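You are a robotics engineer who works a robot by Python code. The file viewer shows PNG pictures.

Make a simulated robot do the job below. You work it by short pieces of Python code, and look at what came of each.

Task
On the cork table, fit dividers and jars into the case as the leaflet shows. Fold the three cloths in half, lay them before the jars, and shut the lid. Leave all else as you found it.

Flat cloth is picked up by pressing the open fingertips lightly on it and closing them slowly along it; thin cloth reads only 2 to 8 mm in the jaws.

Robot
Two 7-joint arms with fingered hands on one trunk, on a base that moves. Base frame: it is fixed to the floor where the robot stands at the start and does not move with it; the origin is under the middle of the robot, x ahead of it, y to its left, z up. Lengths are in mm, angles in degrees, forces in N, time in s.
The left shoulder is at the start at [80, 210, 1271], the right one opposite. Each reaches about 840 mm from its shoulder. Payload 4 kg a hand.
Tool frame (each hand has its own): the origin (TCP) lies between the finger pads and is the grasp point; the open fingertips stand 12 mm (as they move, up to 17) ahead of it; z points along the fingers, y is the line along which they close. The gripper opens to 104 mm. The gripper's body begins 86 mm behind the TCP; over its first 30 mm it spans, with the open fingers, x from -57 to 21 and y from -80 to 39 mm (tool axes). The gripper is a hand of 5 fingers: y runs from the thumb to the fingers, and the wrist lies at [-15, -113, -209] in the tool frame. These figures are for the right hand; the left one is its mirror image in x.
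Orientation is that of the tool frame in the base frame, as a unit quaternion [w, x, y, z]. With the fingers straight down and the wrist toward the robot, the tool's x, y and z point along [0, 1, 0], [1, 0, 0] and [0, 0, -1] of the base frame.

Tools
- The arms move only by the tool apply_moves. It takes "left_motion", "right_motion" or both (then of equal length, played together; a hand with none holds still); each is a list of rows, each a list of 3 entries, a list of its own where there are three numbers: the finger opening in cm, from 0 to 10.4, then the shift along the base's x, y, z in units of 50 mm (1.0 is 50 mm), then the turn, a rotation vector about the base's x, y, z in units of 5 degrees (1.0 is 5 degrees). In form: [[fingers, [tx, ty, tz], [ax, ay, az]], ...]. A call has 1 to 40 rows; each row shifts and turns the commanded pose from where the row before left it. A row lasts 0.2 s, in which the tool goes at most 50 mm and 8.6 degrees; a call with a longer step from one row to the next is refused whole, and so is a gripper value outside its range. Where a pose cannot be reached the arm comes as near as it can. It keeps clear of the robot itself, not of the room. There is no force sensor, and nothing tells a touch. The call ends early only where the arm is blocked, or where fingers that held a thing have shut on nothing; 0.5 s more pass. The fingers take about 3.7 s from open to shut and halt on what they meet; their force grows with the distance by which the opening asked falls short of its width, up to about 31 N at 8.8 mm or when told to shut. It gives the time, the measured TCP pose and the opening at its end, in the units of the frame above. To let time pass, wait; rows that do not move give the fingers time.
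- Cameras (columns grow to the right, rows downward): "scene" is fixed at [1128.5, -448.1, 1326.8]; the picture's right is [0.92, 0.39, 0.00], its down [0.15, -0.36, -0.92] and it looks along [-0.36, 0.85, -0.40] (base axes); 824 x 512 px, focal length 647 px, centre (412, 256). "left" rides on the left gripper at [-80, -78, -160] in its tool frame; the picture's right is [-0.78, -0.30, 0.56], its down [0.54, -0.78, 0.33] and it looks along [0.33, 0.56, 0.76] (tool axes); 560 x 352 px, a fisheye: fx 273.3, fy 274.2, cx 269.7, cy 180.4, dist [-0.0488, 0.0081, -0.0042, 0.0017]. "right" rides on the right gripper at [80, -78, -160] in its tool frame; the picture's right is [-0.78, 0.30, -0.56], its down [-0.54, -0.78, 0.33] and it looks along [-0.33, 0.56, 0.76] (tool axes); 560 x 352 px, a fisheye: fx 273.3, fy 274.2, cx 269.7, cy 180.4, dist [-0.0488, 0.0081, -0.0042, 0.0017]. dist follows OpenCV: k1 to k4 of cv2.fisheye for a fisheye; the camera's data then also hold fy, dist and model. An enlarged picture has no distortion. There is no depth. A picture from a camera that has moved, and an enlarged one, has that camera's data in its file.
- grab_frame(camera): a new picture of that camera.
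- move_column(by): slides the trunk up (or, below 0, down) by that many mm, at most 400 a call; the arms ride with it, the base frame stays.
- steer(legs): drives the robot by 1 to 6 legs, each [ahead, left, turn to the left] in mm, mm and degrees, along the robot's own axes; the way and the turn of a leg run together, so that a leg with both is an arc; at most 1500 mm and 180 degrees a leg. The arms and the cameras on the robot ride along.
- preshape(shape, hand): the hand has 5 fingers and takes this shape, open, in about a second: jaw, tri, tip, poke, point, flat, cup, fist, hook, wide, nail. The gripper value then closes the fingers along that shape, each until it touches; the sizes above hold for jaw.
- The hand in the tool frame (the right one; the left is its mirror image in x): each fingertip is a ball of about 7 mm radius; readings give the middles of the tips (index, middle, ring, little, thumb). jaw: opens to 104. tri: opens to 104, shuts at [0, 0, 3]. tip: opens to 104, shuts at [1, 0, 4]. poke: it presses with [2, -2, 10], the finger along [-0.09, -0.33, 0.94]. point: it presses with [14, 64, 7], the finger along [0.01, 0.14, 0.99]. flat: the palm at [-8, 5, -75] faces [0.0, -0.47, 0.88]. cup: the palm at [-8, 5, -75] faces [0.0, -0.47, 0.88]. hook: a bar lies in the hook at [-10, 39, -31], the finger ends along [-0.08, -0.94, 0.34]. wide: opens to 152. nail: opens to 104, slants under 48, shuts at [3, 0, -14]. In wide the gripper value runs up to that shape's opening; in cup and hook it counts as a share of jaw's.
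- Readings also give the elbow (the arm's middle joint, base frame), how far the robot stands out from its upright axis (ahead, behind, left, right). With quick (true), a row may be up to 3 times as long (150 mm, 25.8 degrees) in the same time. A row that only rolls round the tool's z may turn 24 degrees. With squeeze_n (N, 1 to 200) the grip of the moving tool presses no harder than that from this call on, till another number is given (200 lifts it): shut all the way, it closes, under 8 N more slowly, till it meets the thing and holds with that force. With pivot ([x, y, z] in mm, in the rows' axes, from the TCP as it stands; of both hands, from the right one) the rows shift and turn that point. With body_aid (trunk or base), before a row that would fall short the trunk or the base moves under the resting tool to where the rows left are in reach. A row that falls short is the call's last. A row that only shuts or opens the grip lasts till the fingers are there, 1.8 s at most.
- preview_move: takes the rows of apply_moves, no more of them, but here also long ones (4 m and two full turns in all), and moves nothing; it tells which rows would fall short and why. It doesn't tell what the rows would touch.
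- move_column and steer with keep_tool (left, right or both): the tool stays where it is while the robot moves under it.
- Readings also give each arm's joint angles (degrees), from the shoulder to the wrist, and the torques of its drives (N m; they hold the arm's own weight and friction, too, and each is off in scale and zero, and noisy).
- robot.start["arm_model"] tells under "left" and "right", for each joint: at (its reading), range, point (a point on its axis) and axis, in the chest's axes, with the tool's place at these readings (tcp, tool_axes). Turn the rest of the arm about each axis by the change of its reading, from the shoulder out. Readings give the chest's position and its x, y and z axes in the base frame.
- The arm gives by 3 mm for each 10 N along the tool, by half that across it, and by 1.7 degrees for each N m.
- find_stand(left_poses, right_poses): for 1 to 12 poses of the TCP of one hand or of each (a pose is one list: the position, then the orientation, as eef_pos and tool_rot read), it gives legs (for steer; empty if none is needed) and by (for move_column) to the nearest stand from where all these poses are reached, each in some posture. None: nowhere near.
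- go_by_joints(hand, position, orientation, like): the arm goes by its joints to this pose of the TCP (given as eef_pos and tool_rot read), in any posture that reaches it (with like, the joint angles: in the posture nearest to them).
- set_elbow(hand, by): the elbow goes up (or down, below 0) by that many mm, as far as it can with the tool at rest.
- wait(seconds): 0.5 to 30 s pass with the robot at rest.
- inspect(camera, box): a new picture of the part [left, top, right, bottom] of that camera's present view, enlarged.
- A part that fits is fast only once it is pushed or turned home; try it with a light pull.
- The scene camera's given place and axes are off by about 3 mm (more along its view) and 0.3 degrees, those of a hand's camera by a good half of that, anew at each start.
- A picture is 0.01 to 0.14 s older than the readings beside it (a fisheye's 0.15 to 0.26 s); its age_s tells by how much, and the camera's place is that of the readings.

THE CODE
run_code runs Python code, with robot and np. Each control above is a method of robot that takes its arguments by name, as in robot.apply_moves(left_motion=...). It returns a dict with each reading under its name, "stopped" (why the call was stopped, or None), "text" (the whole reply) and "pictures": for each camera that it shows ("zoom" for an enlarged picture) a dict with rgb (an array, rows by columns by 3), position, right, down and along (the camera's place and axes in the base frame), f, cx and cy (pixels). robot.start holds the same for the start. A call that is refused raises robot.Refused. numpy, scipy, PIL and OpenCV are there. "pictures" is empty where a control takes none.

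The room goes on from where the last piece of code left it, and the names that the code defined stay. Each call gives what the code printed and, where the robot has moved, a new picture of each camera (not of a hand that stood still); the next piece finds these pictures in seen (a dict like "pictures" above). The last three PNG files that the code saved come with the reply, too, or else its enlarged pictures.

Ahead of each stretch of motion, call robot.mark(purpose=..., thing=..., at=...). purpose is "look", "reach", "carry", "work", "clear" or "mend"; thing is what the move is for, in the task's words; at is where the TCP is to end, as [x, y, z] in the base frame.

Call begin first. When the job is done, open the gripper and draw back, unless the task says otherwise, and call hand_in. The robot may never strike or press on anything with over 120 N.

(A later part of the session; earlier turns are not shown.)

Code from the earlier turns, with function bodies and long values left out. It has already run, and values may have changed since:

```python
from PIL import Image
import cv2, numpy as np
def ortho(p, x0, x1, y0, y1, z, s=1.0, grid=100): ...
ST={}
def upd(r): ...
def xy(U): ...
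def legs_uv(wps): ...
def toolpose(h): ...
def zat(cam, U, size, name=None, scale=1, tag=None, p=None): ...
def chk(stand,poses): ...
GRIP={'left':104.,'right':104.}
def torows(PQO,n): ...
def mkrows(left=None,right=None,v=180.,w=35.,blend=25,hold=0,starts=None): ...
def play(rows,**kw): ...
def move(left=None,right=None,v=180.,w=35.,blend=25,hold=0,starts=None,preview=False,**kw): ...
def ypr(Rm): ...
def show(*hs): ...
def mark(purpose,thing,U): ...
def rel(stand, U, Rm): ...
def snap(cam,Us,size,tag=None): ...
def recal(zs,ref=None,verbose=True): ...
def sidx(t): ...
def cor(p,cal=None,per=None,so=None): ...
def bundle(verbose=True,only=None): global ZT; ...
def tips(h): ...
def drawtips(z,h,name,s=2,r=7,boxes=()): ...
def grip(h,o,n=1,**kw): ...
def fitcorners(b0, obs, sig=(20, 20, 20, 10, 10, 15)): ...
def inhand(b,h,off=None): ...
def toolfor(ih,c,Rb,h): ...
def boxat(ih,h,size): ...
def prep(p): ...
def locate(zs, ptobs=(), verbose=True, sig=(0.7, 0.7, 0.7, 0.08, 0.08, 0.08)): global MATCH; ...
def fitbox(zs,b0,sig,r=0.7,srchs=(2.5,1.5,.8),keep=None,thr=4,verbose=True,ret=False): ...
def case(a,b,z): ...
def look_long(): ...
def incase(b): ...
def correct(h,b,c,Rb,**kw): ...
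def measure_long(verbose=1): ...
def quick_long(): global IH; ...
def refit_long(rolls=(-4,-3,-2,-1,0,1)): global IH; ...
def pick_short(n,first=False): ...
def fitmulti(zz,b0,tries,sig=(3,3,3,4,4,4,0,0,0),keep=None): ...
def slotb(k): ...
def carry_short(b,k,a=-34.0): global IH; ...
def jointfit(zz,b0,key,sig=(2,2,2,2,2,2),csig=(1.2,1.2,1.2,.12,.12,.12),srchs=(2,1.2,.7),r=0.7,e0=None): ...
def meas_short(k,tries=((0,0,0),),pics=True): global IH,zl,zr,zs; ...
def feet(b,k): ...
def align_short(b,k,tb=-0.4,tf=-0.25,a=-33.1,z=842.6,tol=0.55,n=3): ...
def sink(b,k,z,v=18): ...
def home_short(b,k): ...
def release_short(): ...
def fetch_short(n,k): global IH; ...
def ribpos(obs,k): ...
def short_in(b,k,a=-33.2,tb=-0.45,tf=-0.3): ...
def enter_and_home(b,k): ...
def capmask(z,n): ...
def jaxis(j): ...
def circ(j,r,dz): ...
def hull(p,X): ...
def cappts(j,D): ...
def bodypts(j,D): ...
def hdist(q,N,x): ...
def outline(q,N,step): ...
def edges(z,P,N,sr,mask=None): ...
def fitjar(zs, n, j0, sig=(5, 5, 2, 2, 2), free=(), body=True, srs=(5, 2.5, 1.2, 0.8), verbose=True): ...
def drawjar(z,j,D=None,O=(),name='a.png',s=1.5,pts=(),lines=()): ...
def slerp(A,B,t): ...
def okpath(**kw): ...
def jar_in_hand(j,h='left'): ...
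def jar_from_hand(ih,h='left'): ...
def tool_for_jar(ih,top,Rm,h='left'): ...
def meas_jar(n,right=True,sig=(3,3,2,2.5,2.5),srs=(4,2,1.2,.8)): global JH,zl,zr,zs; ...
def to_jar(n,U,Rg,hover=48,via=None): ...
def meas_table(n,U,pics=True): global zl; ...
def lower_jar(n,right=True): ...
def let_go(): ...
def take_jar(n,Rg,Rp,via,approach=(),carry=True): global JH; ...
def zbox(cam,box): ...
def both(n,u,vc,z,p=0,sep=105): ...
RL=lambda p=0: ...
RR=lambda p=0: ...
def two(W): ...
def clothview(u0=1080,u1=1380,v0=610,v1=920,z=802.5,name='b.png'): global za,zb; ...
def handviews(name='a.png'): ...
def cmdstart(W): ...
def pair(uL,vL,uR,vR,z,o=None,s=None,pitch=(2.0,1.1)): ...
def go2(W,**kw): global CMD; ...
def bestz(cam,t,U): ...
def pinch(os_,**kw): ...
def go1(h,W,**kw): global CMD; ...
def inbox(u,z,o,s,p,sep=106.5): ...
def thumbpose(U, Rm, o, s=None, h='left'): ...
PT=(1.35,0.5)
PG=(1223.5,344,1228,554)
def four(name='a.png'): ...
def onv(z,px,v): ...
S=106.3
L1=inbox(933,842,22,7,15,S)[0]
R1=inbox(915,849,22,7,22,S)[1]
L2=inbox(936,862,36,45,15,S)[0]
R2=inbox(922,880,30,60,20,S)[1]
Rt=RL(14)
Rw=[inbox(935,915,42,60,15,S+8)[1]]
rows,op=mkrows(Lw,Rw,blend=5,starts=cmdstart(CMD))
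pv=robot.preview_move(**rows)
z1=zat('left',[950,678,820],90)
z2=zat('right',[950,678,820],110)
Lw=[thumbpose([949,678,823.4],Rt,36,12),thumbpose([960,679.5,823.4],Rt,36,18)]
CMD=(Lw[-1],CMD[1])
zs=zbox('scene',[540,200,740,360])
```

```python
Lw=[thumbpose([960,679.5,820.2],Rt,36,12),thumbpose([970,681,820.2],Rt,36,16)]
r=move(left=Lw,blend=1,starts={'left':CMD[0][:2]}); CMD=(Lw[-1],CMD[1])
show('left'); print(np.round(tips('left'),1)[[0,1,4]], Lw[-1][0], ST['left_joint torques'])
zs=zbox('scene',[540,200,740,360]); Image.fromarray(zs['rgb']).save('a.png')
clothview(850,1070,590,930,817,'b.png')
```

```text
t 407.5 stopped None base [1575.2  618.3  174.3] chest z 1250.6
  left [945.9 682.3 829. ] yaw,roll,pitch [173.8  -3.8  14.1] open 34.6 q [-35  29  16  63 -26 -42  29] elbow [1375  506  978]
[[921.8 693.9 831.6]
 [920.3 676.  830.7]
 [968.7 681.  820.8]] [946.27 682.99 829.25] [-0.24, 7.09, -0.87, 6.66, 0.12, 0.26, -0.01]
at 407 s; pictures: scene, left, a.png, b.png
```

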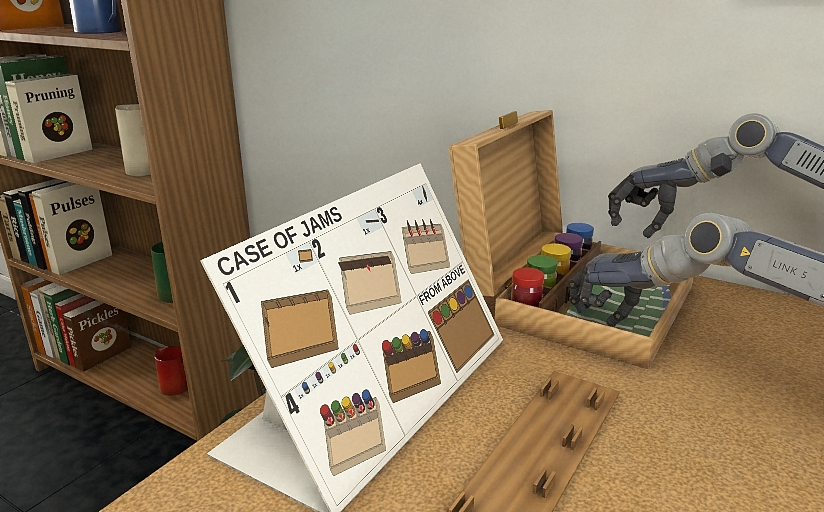

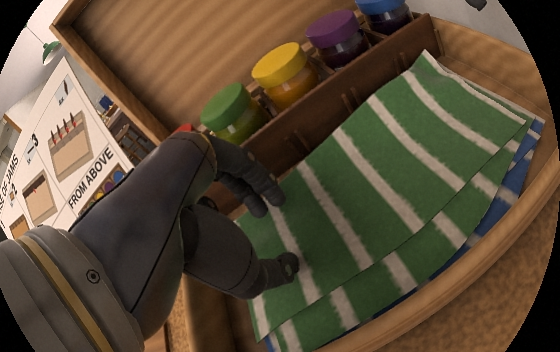

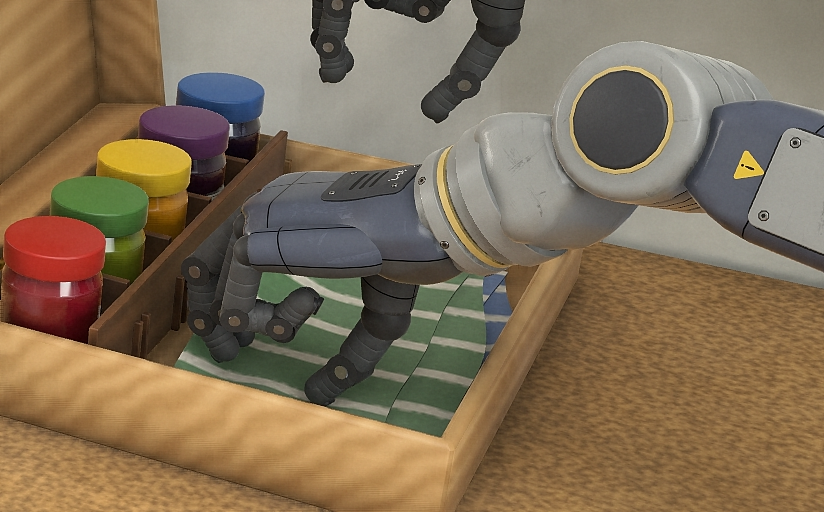

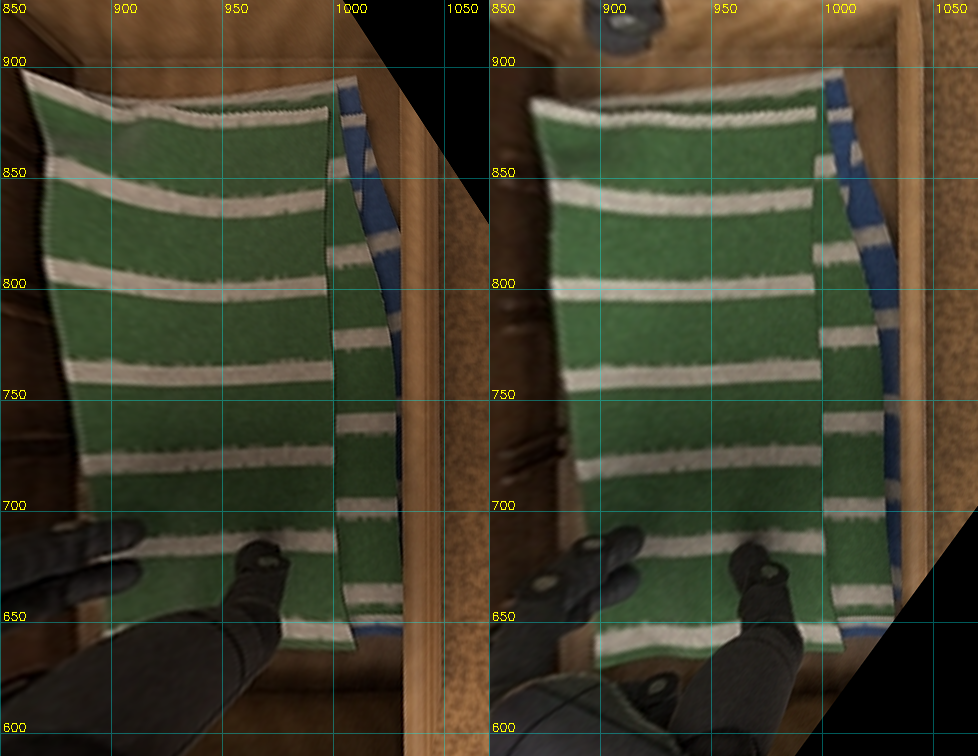

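```python
mark('mend','green cloth',[935,680,870])
Lw=[thumbpose([956,679,820.2],Rt,36,20),thumbpose([956,679,832],Rt,36,30),thumbpose([965,672,875],RL(12),42,90)]
r=move(left=Lw,blend=1.5,starts={'left':CMD[0][:2]}); CMD=(Lw[-1],CMD[1])
show('left')
zs=zbox('scene',[540,200,740,360]); Image.fromarray(zs['rgb']).save('a.png')
clothview(850,1070,590,930,817,'b.png')
```

```text
t 409.5 stopped None base [1575.2  618.3  174.3] chest z 1250.5
  left [938.1 673.1 883.1] yaw,roll,pitch [174.   -3.9  12.4] open 41.4 q [-34  32  18  70 -22 -52  21] elbow [1362  516  987]
at 410 s; pictures: scene, left, a.png, b.png
```

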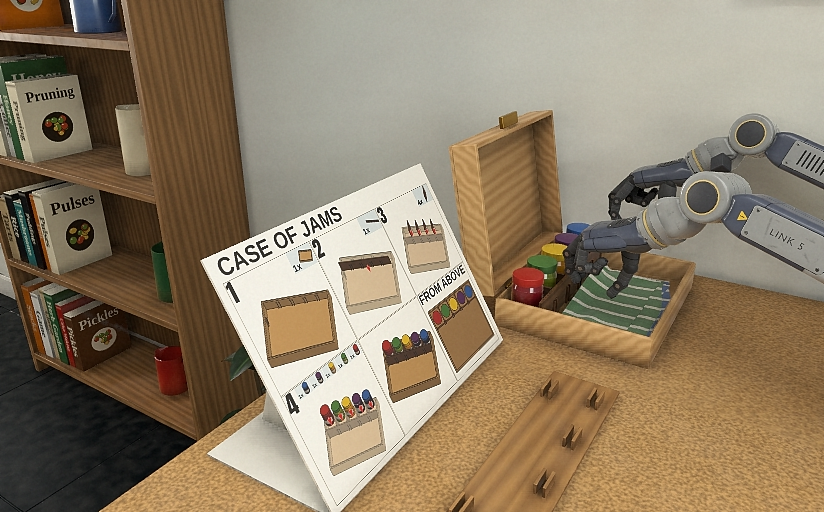

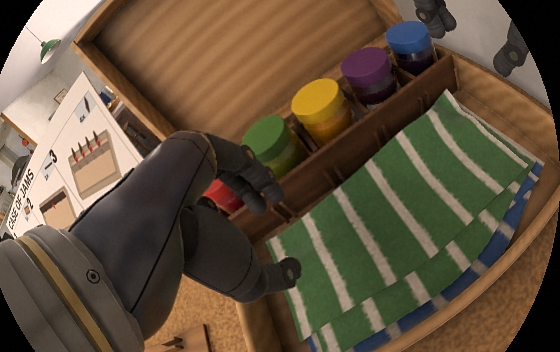

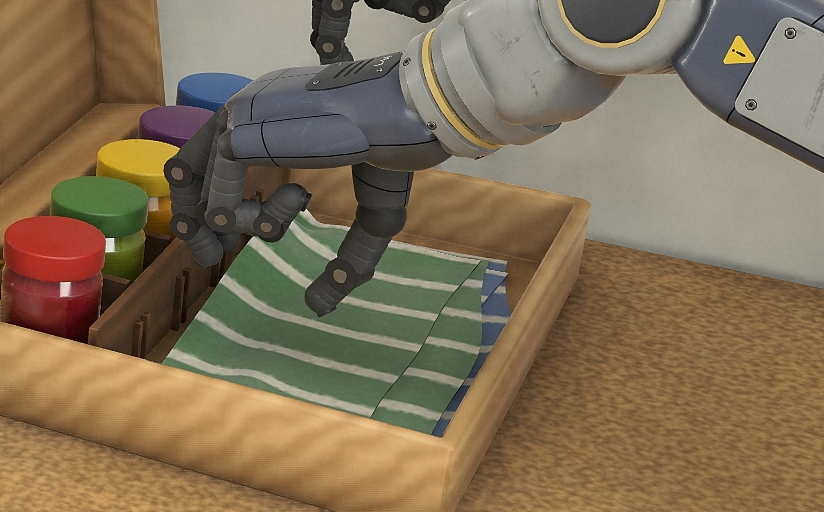

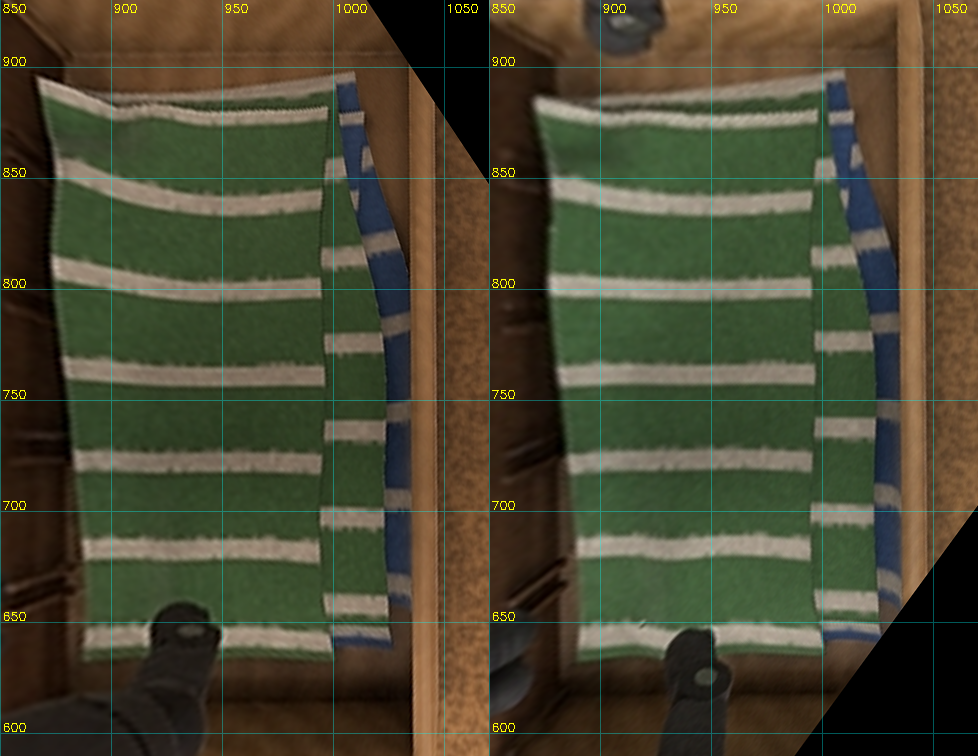

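```python
CMD=((*toolpose('left'),42),(*toolpose('right'),42))
W=[pair(1040,645,1040,858,(912,918),42,170,(7,8)),pair(1170,450,1172,662,905,42,200,(3,2)),pair(*PG,872,42,170,PT)]
rows,_=mkrows(**two(W),blend=60,starts=cmdstart(CMD))
pv=robot.preview_move(**{k:x[:40] for k,x in rows.items()}); print(len(rows['left_motion']),pv['text'][:100])
if 'every row' in pv['text']:
    mark('reach','red cloth',[1228,554,872])
    r=go2(W,blend=60)
    show()
    z1=zat('left',[1225,130,802],520); z2=zat('right',[1225,130,802],420)
    Image.fromarray(np.hstack([ortho(cor(z_),1060,1400,-40,300,802,0.45,50) for z_ in (z1,z2)])).save('b.png')
```

```text
16 every row is in reach
left fingertips at the last pose, as now bent (base frame): [[1241.0, 143.0, 8
t 413.7 stopped None base [1575.2  618.3  174.3] chest z 1250.6
  left [1224.6  344.1  871.2] yaw,roll,pitch [174.   -4.3   1.2] open 41.6 q [-19 -30  48 124  39 -67 -21] elbow [1622  367  997]
  right [1229.2  553.1  871.6] yaw,roll,pitch [184.3   2.    0.4] open 41.4 q [-42  10 -22 102 -25 -87  52] elbow [1477  822  952]
at 414 s; pictures: scene, right, left, b.png
```

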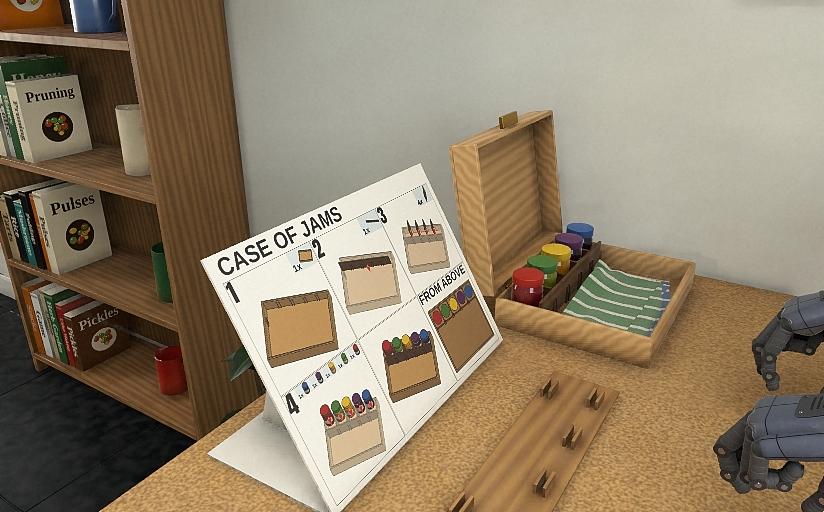

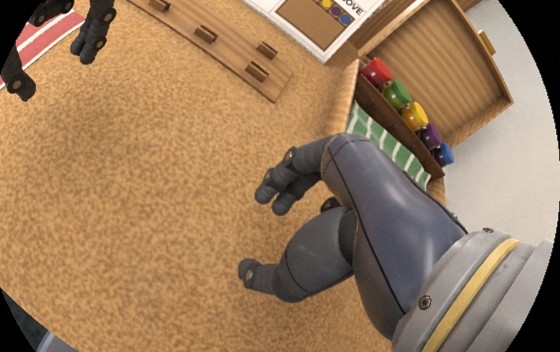

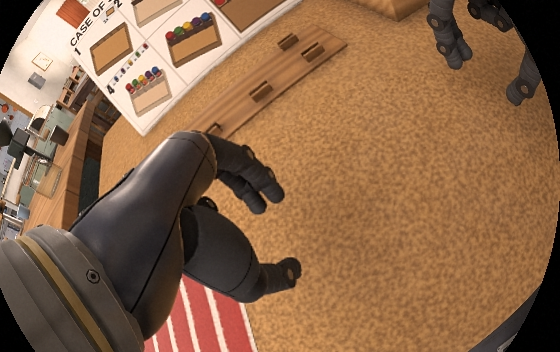

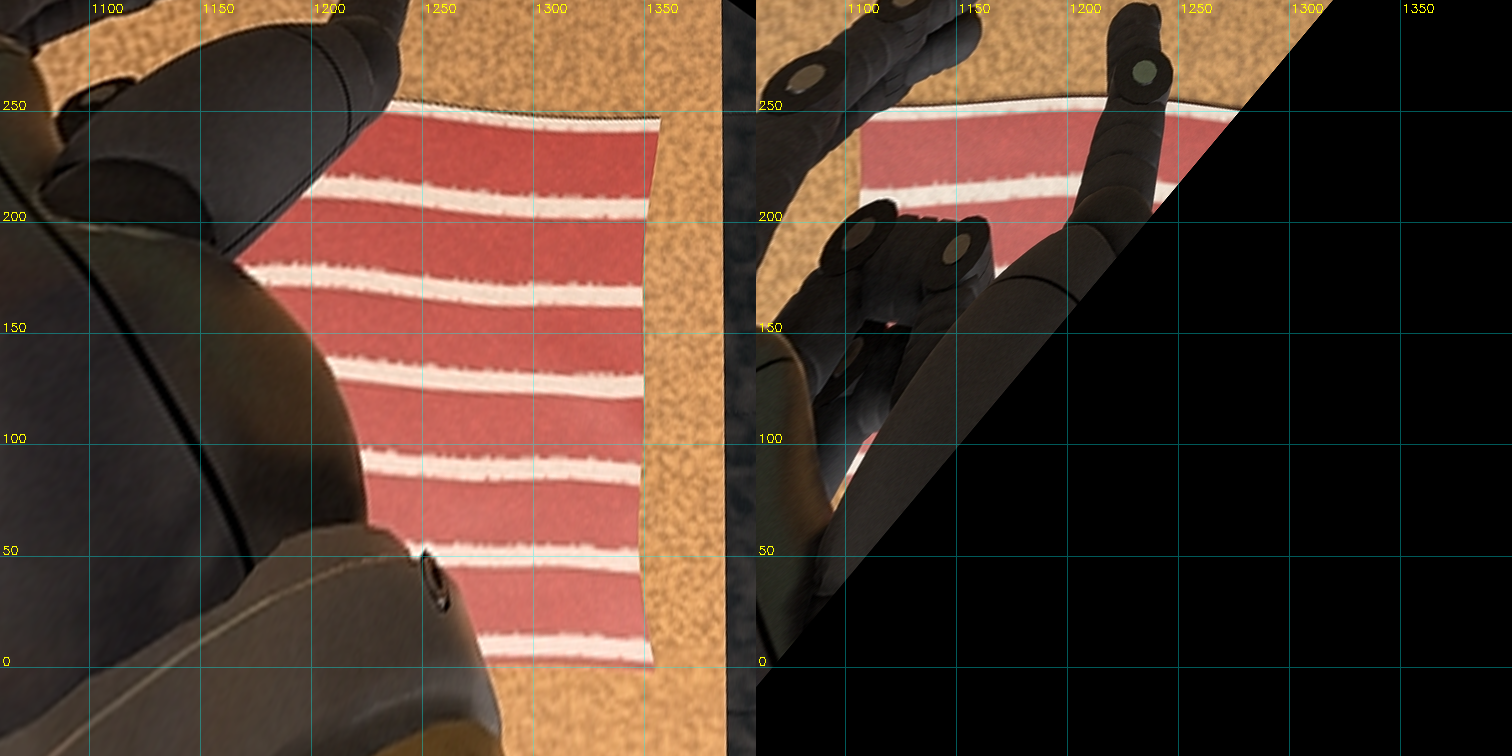

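```python
mark('reach','red cloth',[1231,236,872])
lg=legs_uv([(1577.5,301,174.3)]); print(lg)
r=upd(robot.steer(legs=lg)); show()
CMD=((*toolpose('left'),42),(*toolpose('right'),42))
clothview(1060,1400,-40,300,802,'b.png')
```

```text
[[-33.84377589834616, 315.5160796680886, 0.0]]
t 416.4 stopped None base [1571.4  292.3  174.8] chest z 1250.6
  left [1228.7   14.3  870.9] yaw,roll,pitch [174.4  -4.3   1.1] open 41.6 q [-19 -30  47 124  39 -67 -21] elbow [1626   40  997]
  right [1231.7  223.5  871.9] yaw,roll,pitch [184.6   1.6   0.4] open 41.4 q [-42  11 -22 102 -25 -87  52] elbow [1478  494  952]
at 416 s; pictures: scene, right, left, b.png
```

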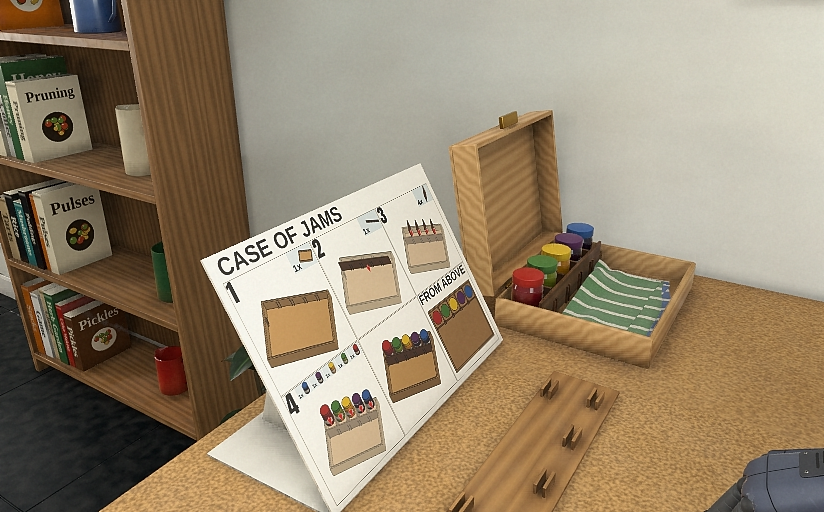

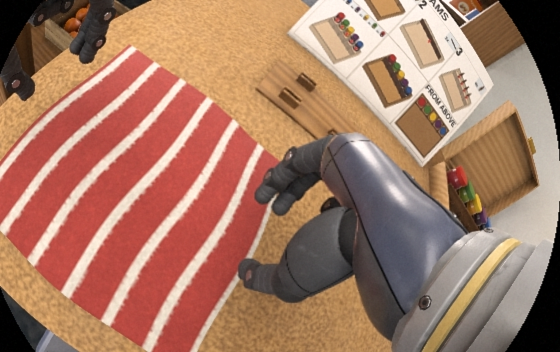

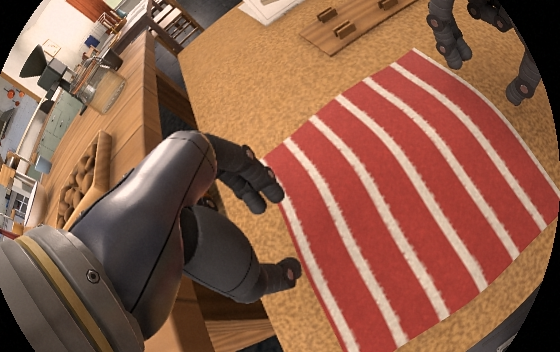

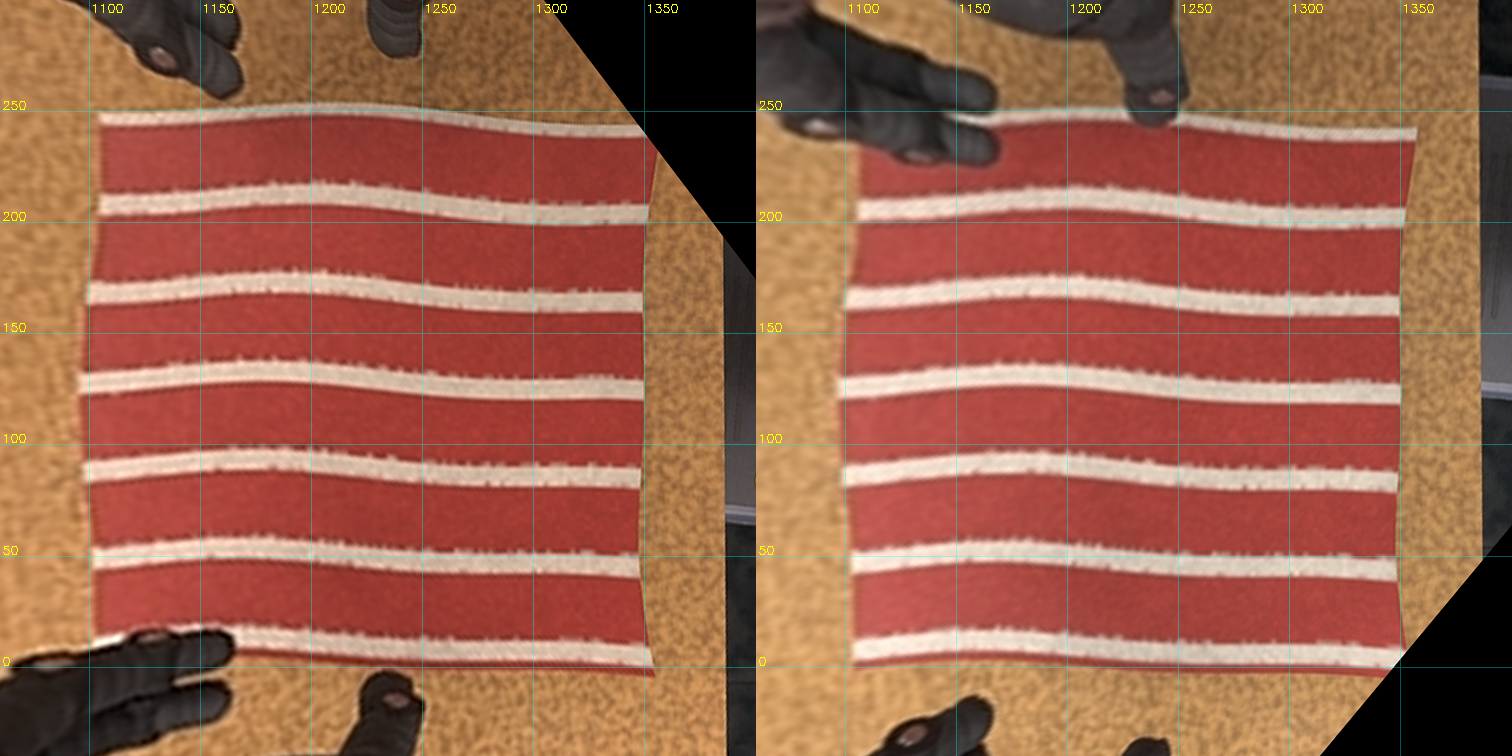

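```python
PRD=(1237.5,22,1241,232.5); PT=(1.35,0.45)
mark('reach','red cloth',[1241,232.5,812])
r=go2([pair(*PRD,835,38,80,PT),pair(*PRD,818,38,40,PT),pair(*PRD,809.0,38,18,PT)],blend=8,hold=2)
show()
for h in ('left','right'): print(h, np.round(tips(h),1)[[0,1,4]])
mark('work','red cloth',[1241,232.5,812])
r=pinch([34,30],squeeze_n=12)
show()
for h in ('left','right'): print(h, np.round(tips(h),1)[[0,1,4]])
four(); clothview(1060,1400,-40,300,802,'b.png')
```

```text
t 418.9 stopped None base [1571.4  292.2  174.8] chest z 1250.8
  left [1239.    22.4  813.7] yaw,roll,pitch [173.9  -3.8   1.4] open 37.6 q [-16 -35  37 116  38 -53 -24] elbow [1648   38 1013]
  right [1241.5  232.1  813.6] yaw,roll,pitch [184.1   2.1   0.8] open 37.8 q [-42   4 -23  96 -28 -76  57] elbow [1504  515  950]
left [[1214.    35.   811. ]
 [1211.9   15.9  809.6]
 [1266.3   20.1  809.8]]
right [[1215.5  221.6  809.8]
 [1215.5  239.2  810.5]
 [1268.5  234.8  810.9]]
t 420.0 stopped None base [1571.3  292.2  174.8] chest z 1250.7
  left [1238.4   22.7  811.9] yaw,roll,pitch [173.9  -4.    1.6] open 24.4 q [-15 -35  37 116  38 -52 -24] elbow [1649   38 1013]
  right [1241.3  231.6  811.5] yaw,roll,pitch [184.1   2.1   0.9] open 21.2 q [-42   4 -23  96 -29 -76  57] elbow [1505  515  950]
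left [[1219.8   34.   808.8]
 [1218.7   16.4  808.4]
 [1251.    22.3  810.8]]
right [[1225.7  222.4  808.6]
 [1225.6  239.2  808.8]
 [1251.6  231.3  810.6]]
at 420 s; pictures: scene, right, left, a.png, b.png
```

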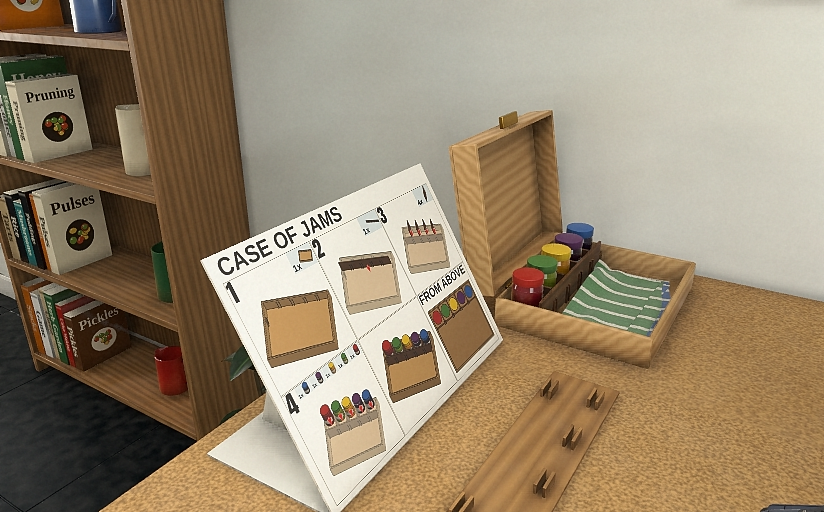

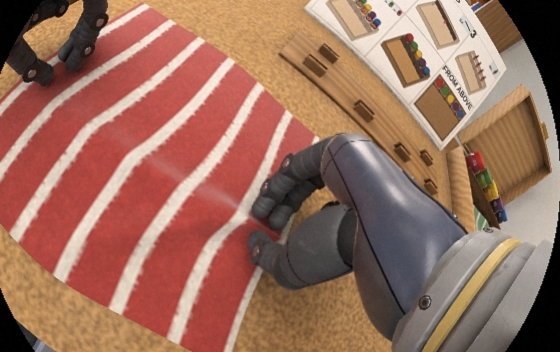

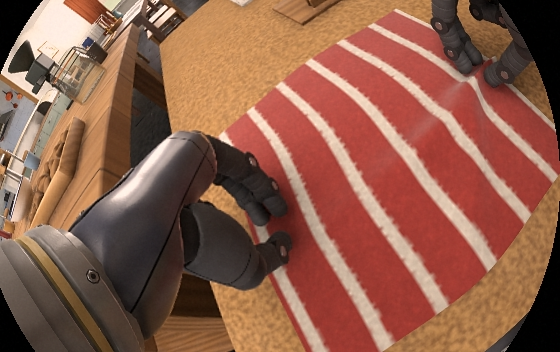

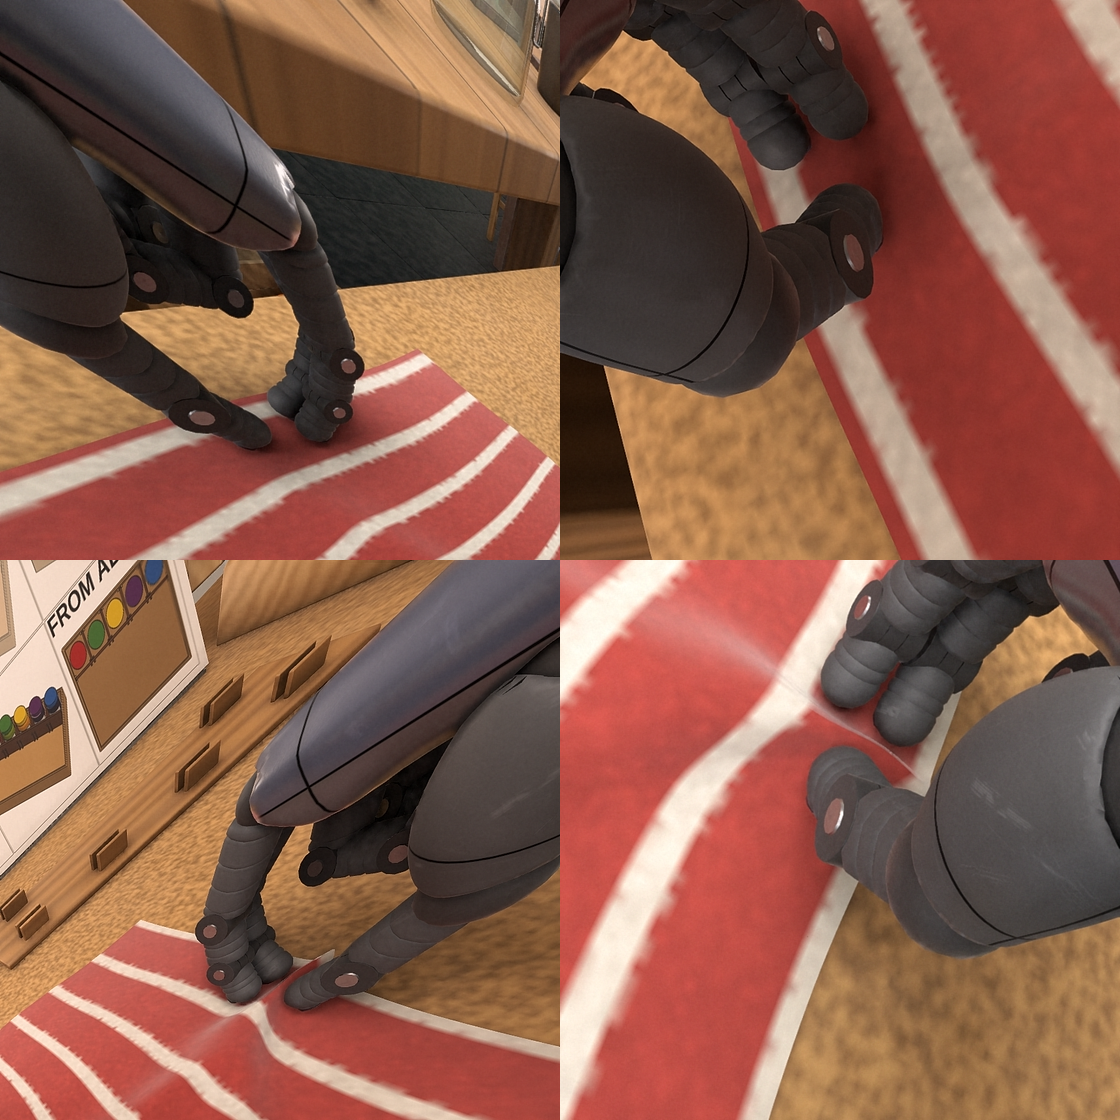

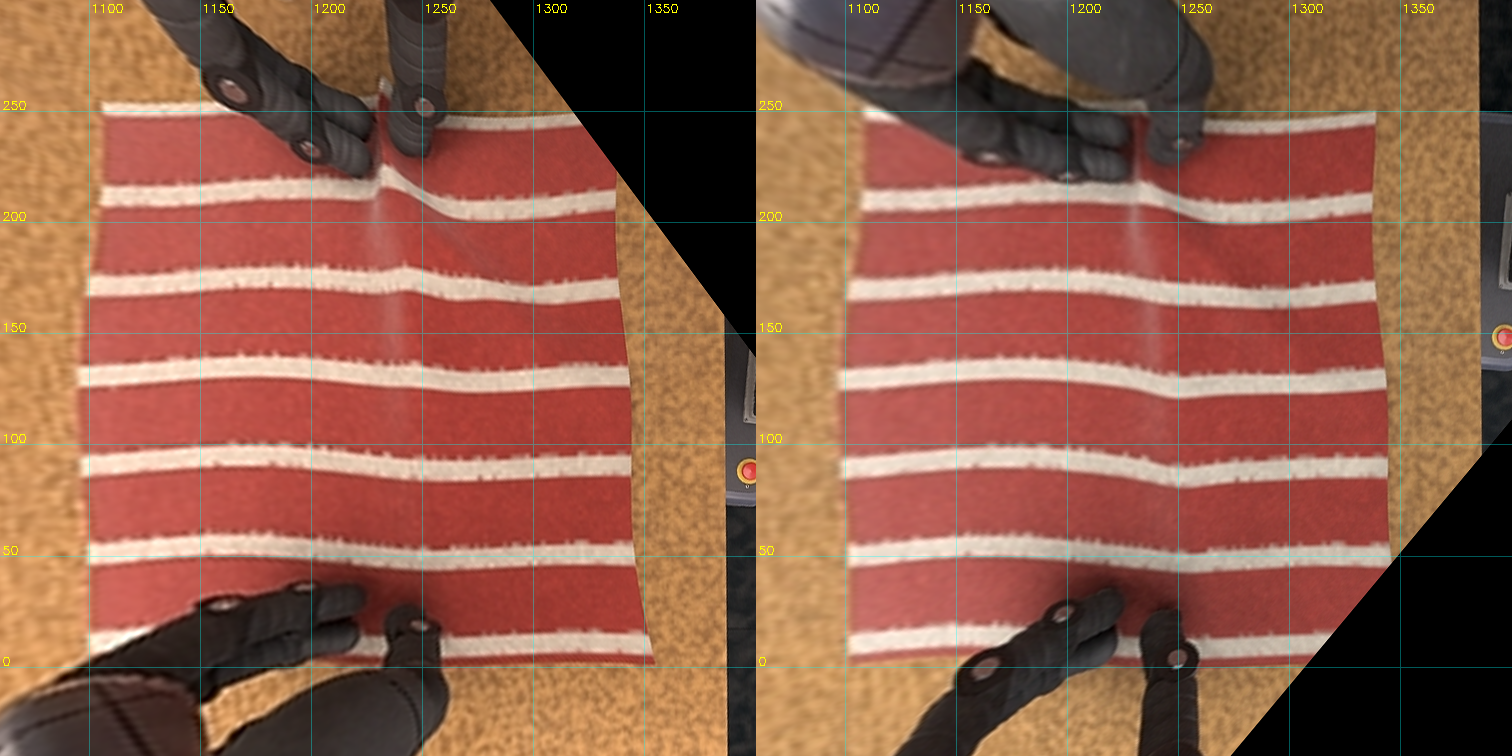

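```python
Z=[0,0,0]
Lr=[[3.0,[0,0,5/50],Z],[3.0,[0,0,4/50],Z],[3.6,Z,Z],[3.6,Z,Z]]
Rr=[[1.7,Z,Z],[1.3,Z,Z],[0.9,Z,Z],[0.4,Z,Z]]
r=play(dict(left_motion=Lr,right_motion=Rr),squeeze_n=12); GRIP.update(left=36,right=4)
show()
if not r['stopped'] and ST['right_opening']<13:
    r=play(dict(right_motion=[[0.0,[0,0,d/50],Z] for d in (3,5,7,7,6)]),squeeze_n=12); GRIP['right']=0
    show()
for h in ('left','right'): print(h, np.round(tips(h),1)[[0,1,4]])
four(); clothview(1060,1400,-40,300,802,'b.png')
```

```text
t 421.8 stopped None base [1571.5  292.2  174.8] chest z 1250.6
  left [1238.8   22.   818.4] yaw,roll,pitch [173.9  -4.1   1.4] open 34.0 q [-15 -35  38 117  38 -54 -23] elbow [1649   38 1013]
  right [1240.2  232.2  812. ] yaw,roll,pitch [184.    2.3   0.9] open 9.4 q [-42   4 -22  96 -28 -76  57] elbow [1506  515  950]
t 423.1 stopped None base [1571.5  292.2  174.8] chest z 1250.6
  left [1238.7   22.   818.4] yaw,roll,pitch [173.9  -4.1   1.4] open 34.0 q [-15 -35  38 117  38 -54 -23] elbow [1649   38 1013]
  right [1241.8  231.8  837.2] yaw,roll,pitch [184.2   2.3   0.4] open 6.7 q [-42   5 -23 100 -27 -81  55] elbow [1499  510  950]
left [[1214.8   34.4  816.5]
 [1213.1   16.1  814.1]
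 [1264.1   19.1  815. ]]
right [[1232.5  222.4  834.7]
 [1233.   240.2  834.1]
 [1245.7  230.4  836.1]]
at 423 s; pictures: scene, right, left, a.png, b.png
```

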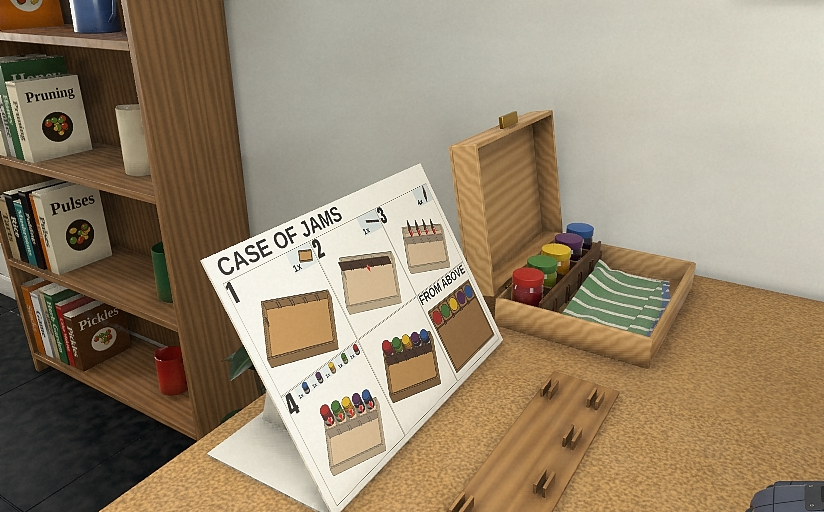

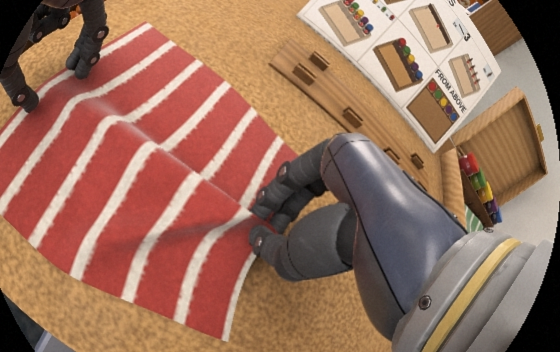

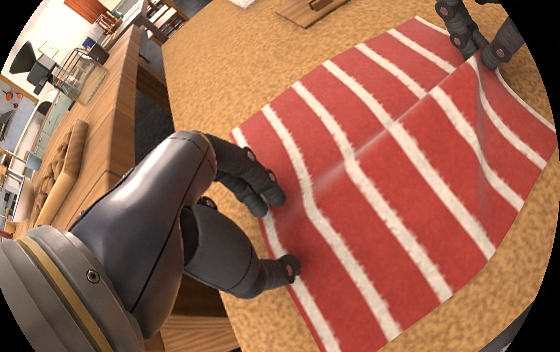

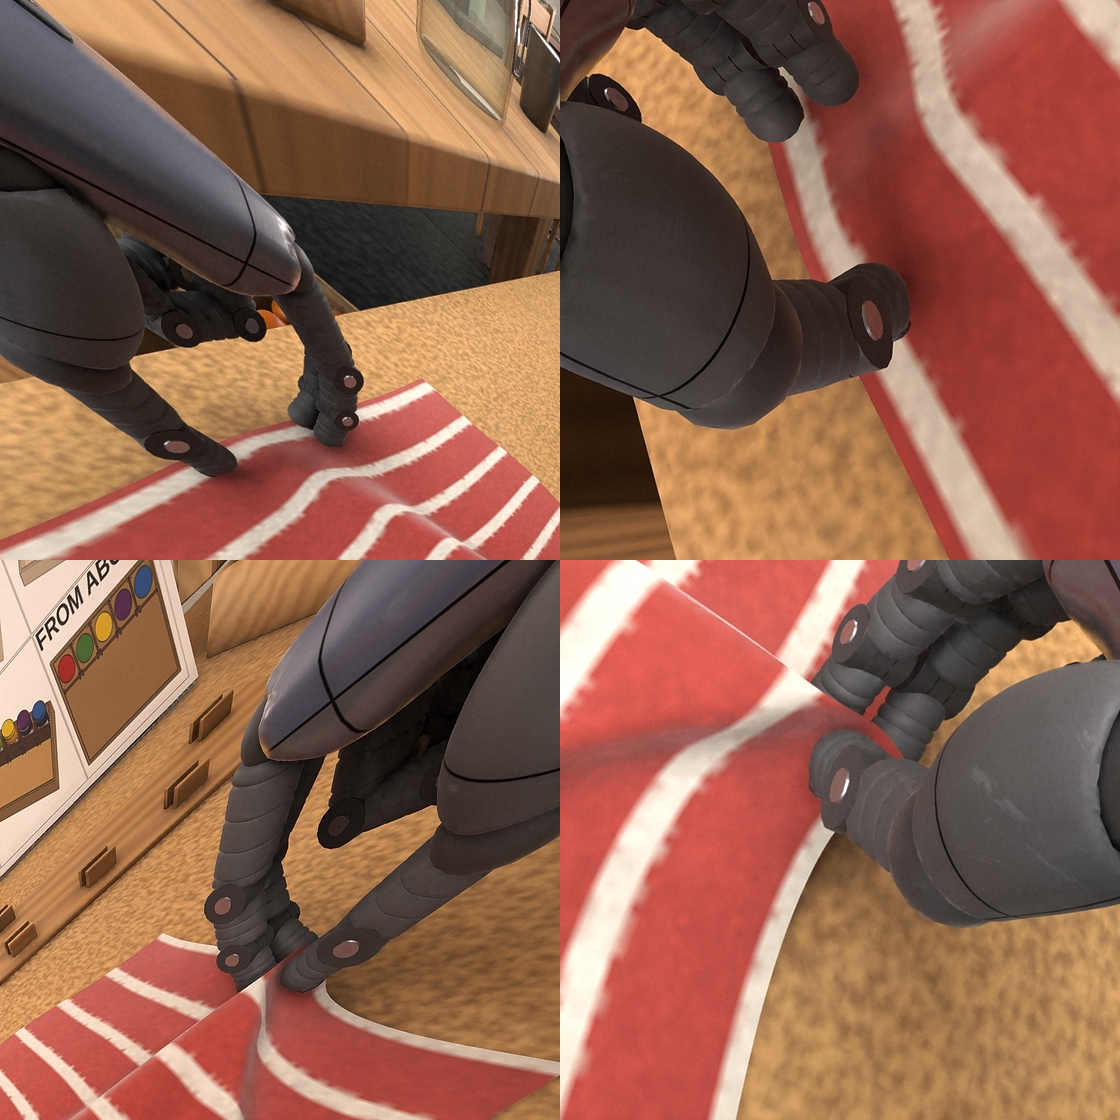

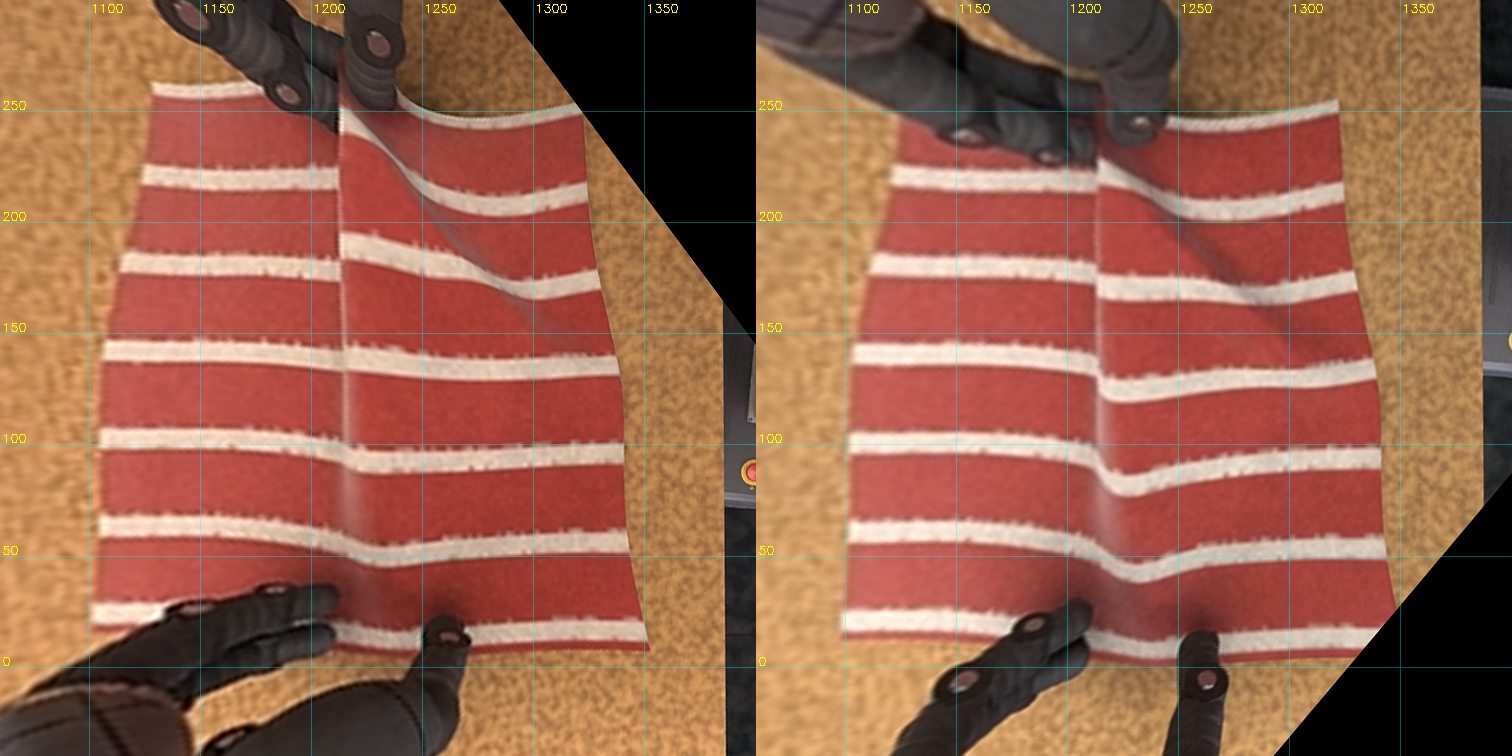

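```python
mark('work','red cloth',[1237,26,812])
def sh(U): return [float(x)/50 for x in (xy(np.array(U,float))-xy(np.zeros(3)))]
Lr=[[3.6,sh([-1,4,-2.5]),Z],[3.6,sh([0,0,-3.5]),Z],[3.6,sh([0,0,-2.6]),Z],[3.6,Z,Z],[3.2,Z,Z],[2.8,Z,Z],[2.4,Z,Z]]
r=play(dict(left_motion=Lr),squeeze_n=12); GRIP['left']=24
show('left'); print(np.round(tips('left'),1)[[0,1,4]])
four(); clothview(1060,1400,-40,300,802,'b.png')
```

```text
t 425.4 stopped None base [1571.4  292.2  174.8] chest z 1250.7
  left [1236.5   26.4  812. ] yaw,roll,pitch [173.9  -4.    1.6] open 21.6 q [-15 -34  36 116  37 -52 -23] elbow [1648   39 1013]
[[1219.9   37.   808.9]
 [1219.3   19.1  808.9]
 [1250.4   24.7  811. ]]
at 425 s; pictures: scene, left, a.png, b.png
```

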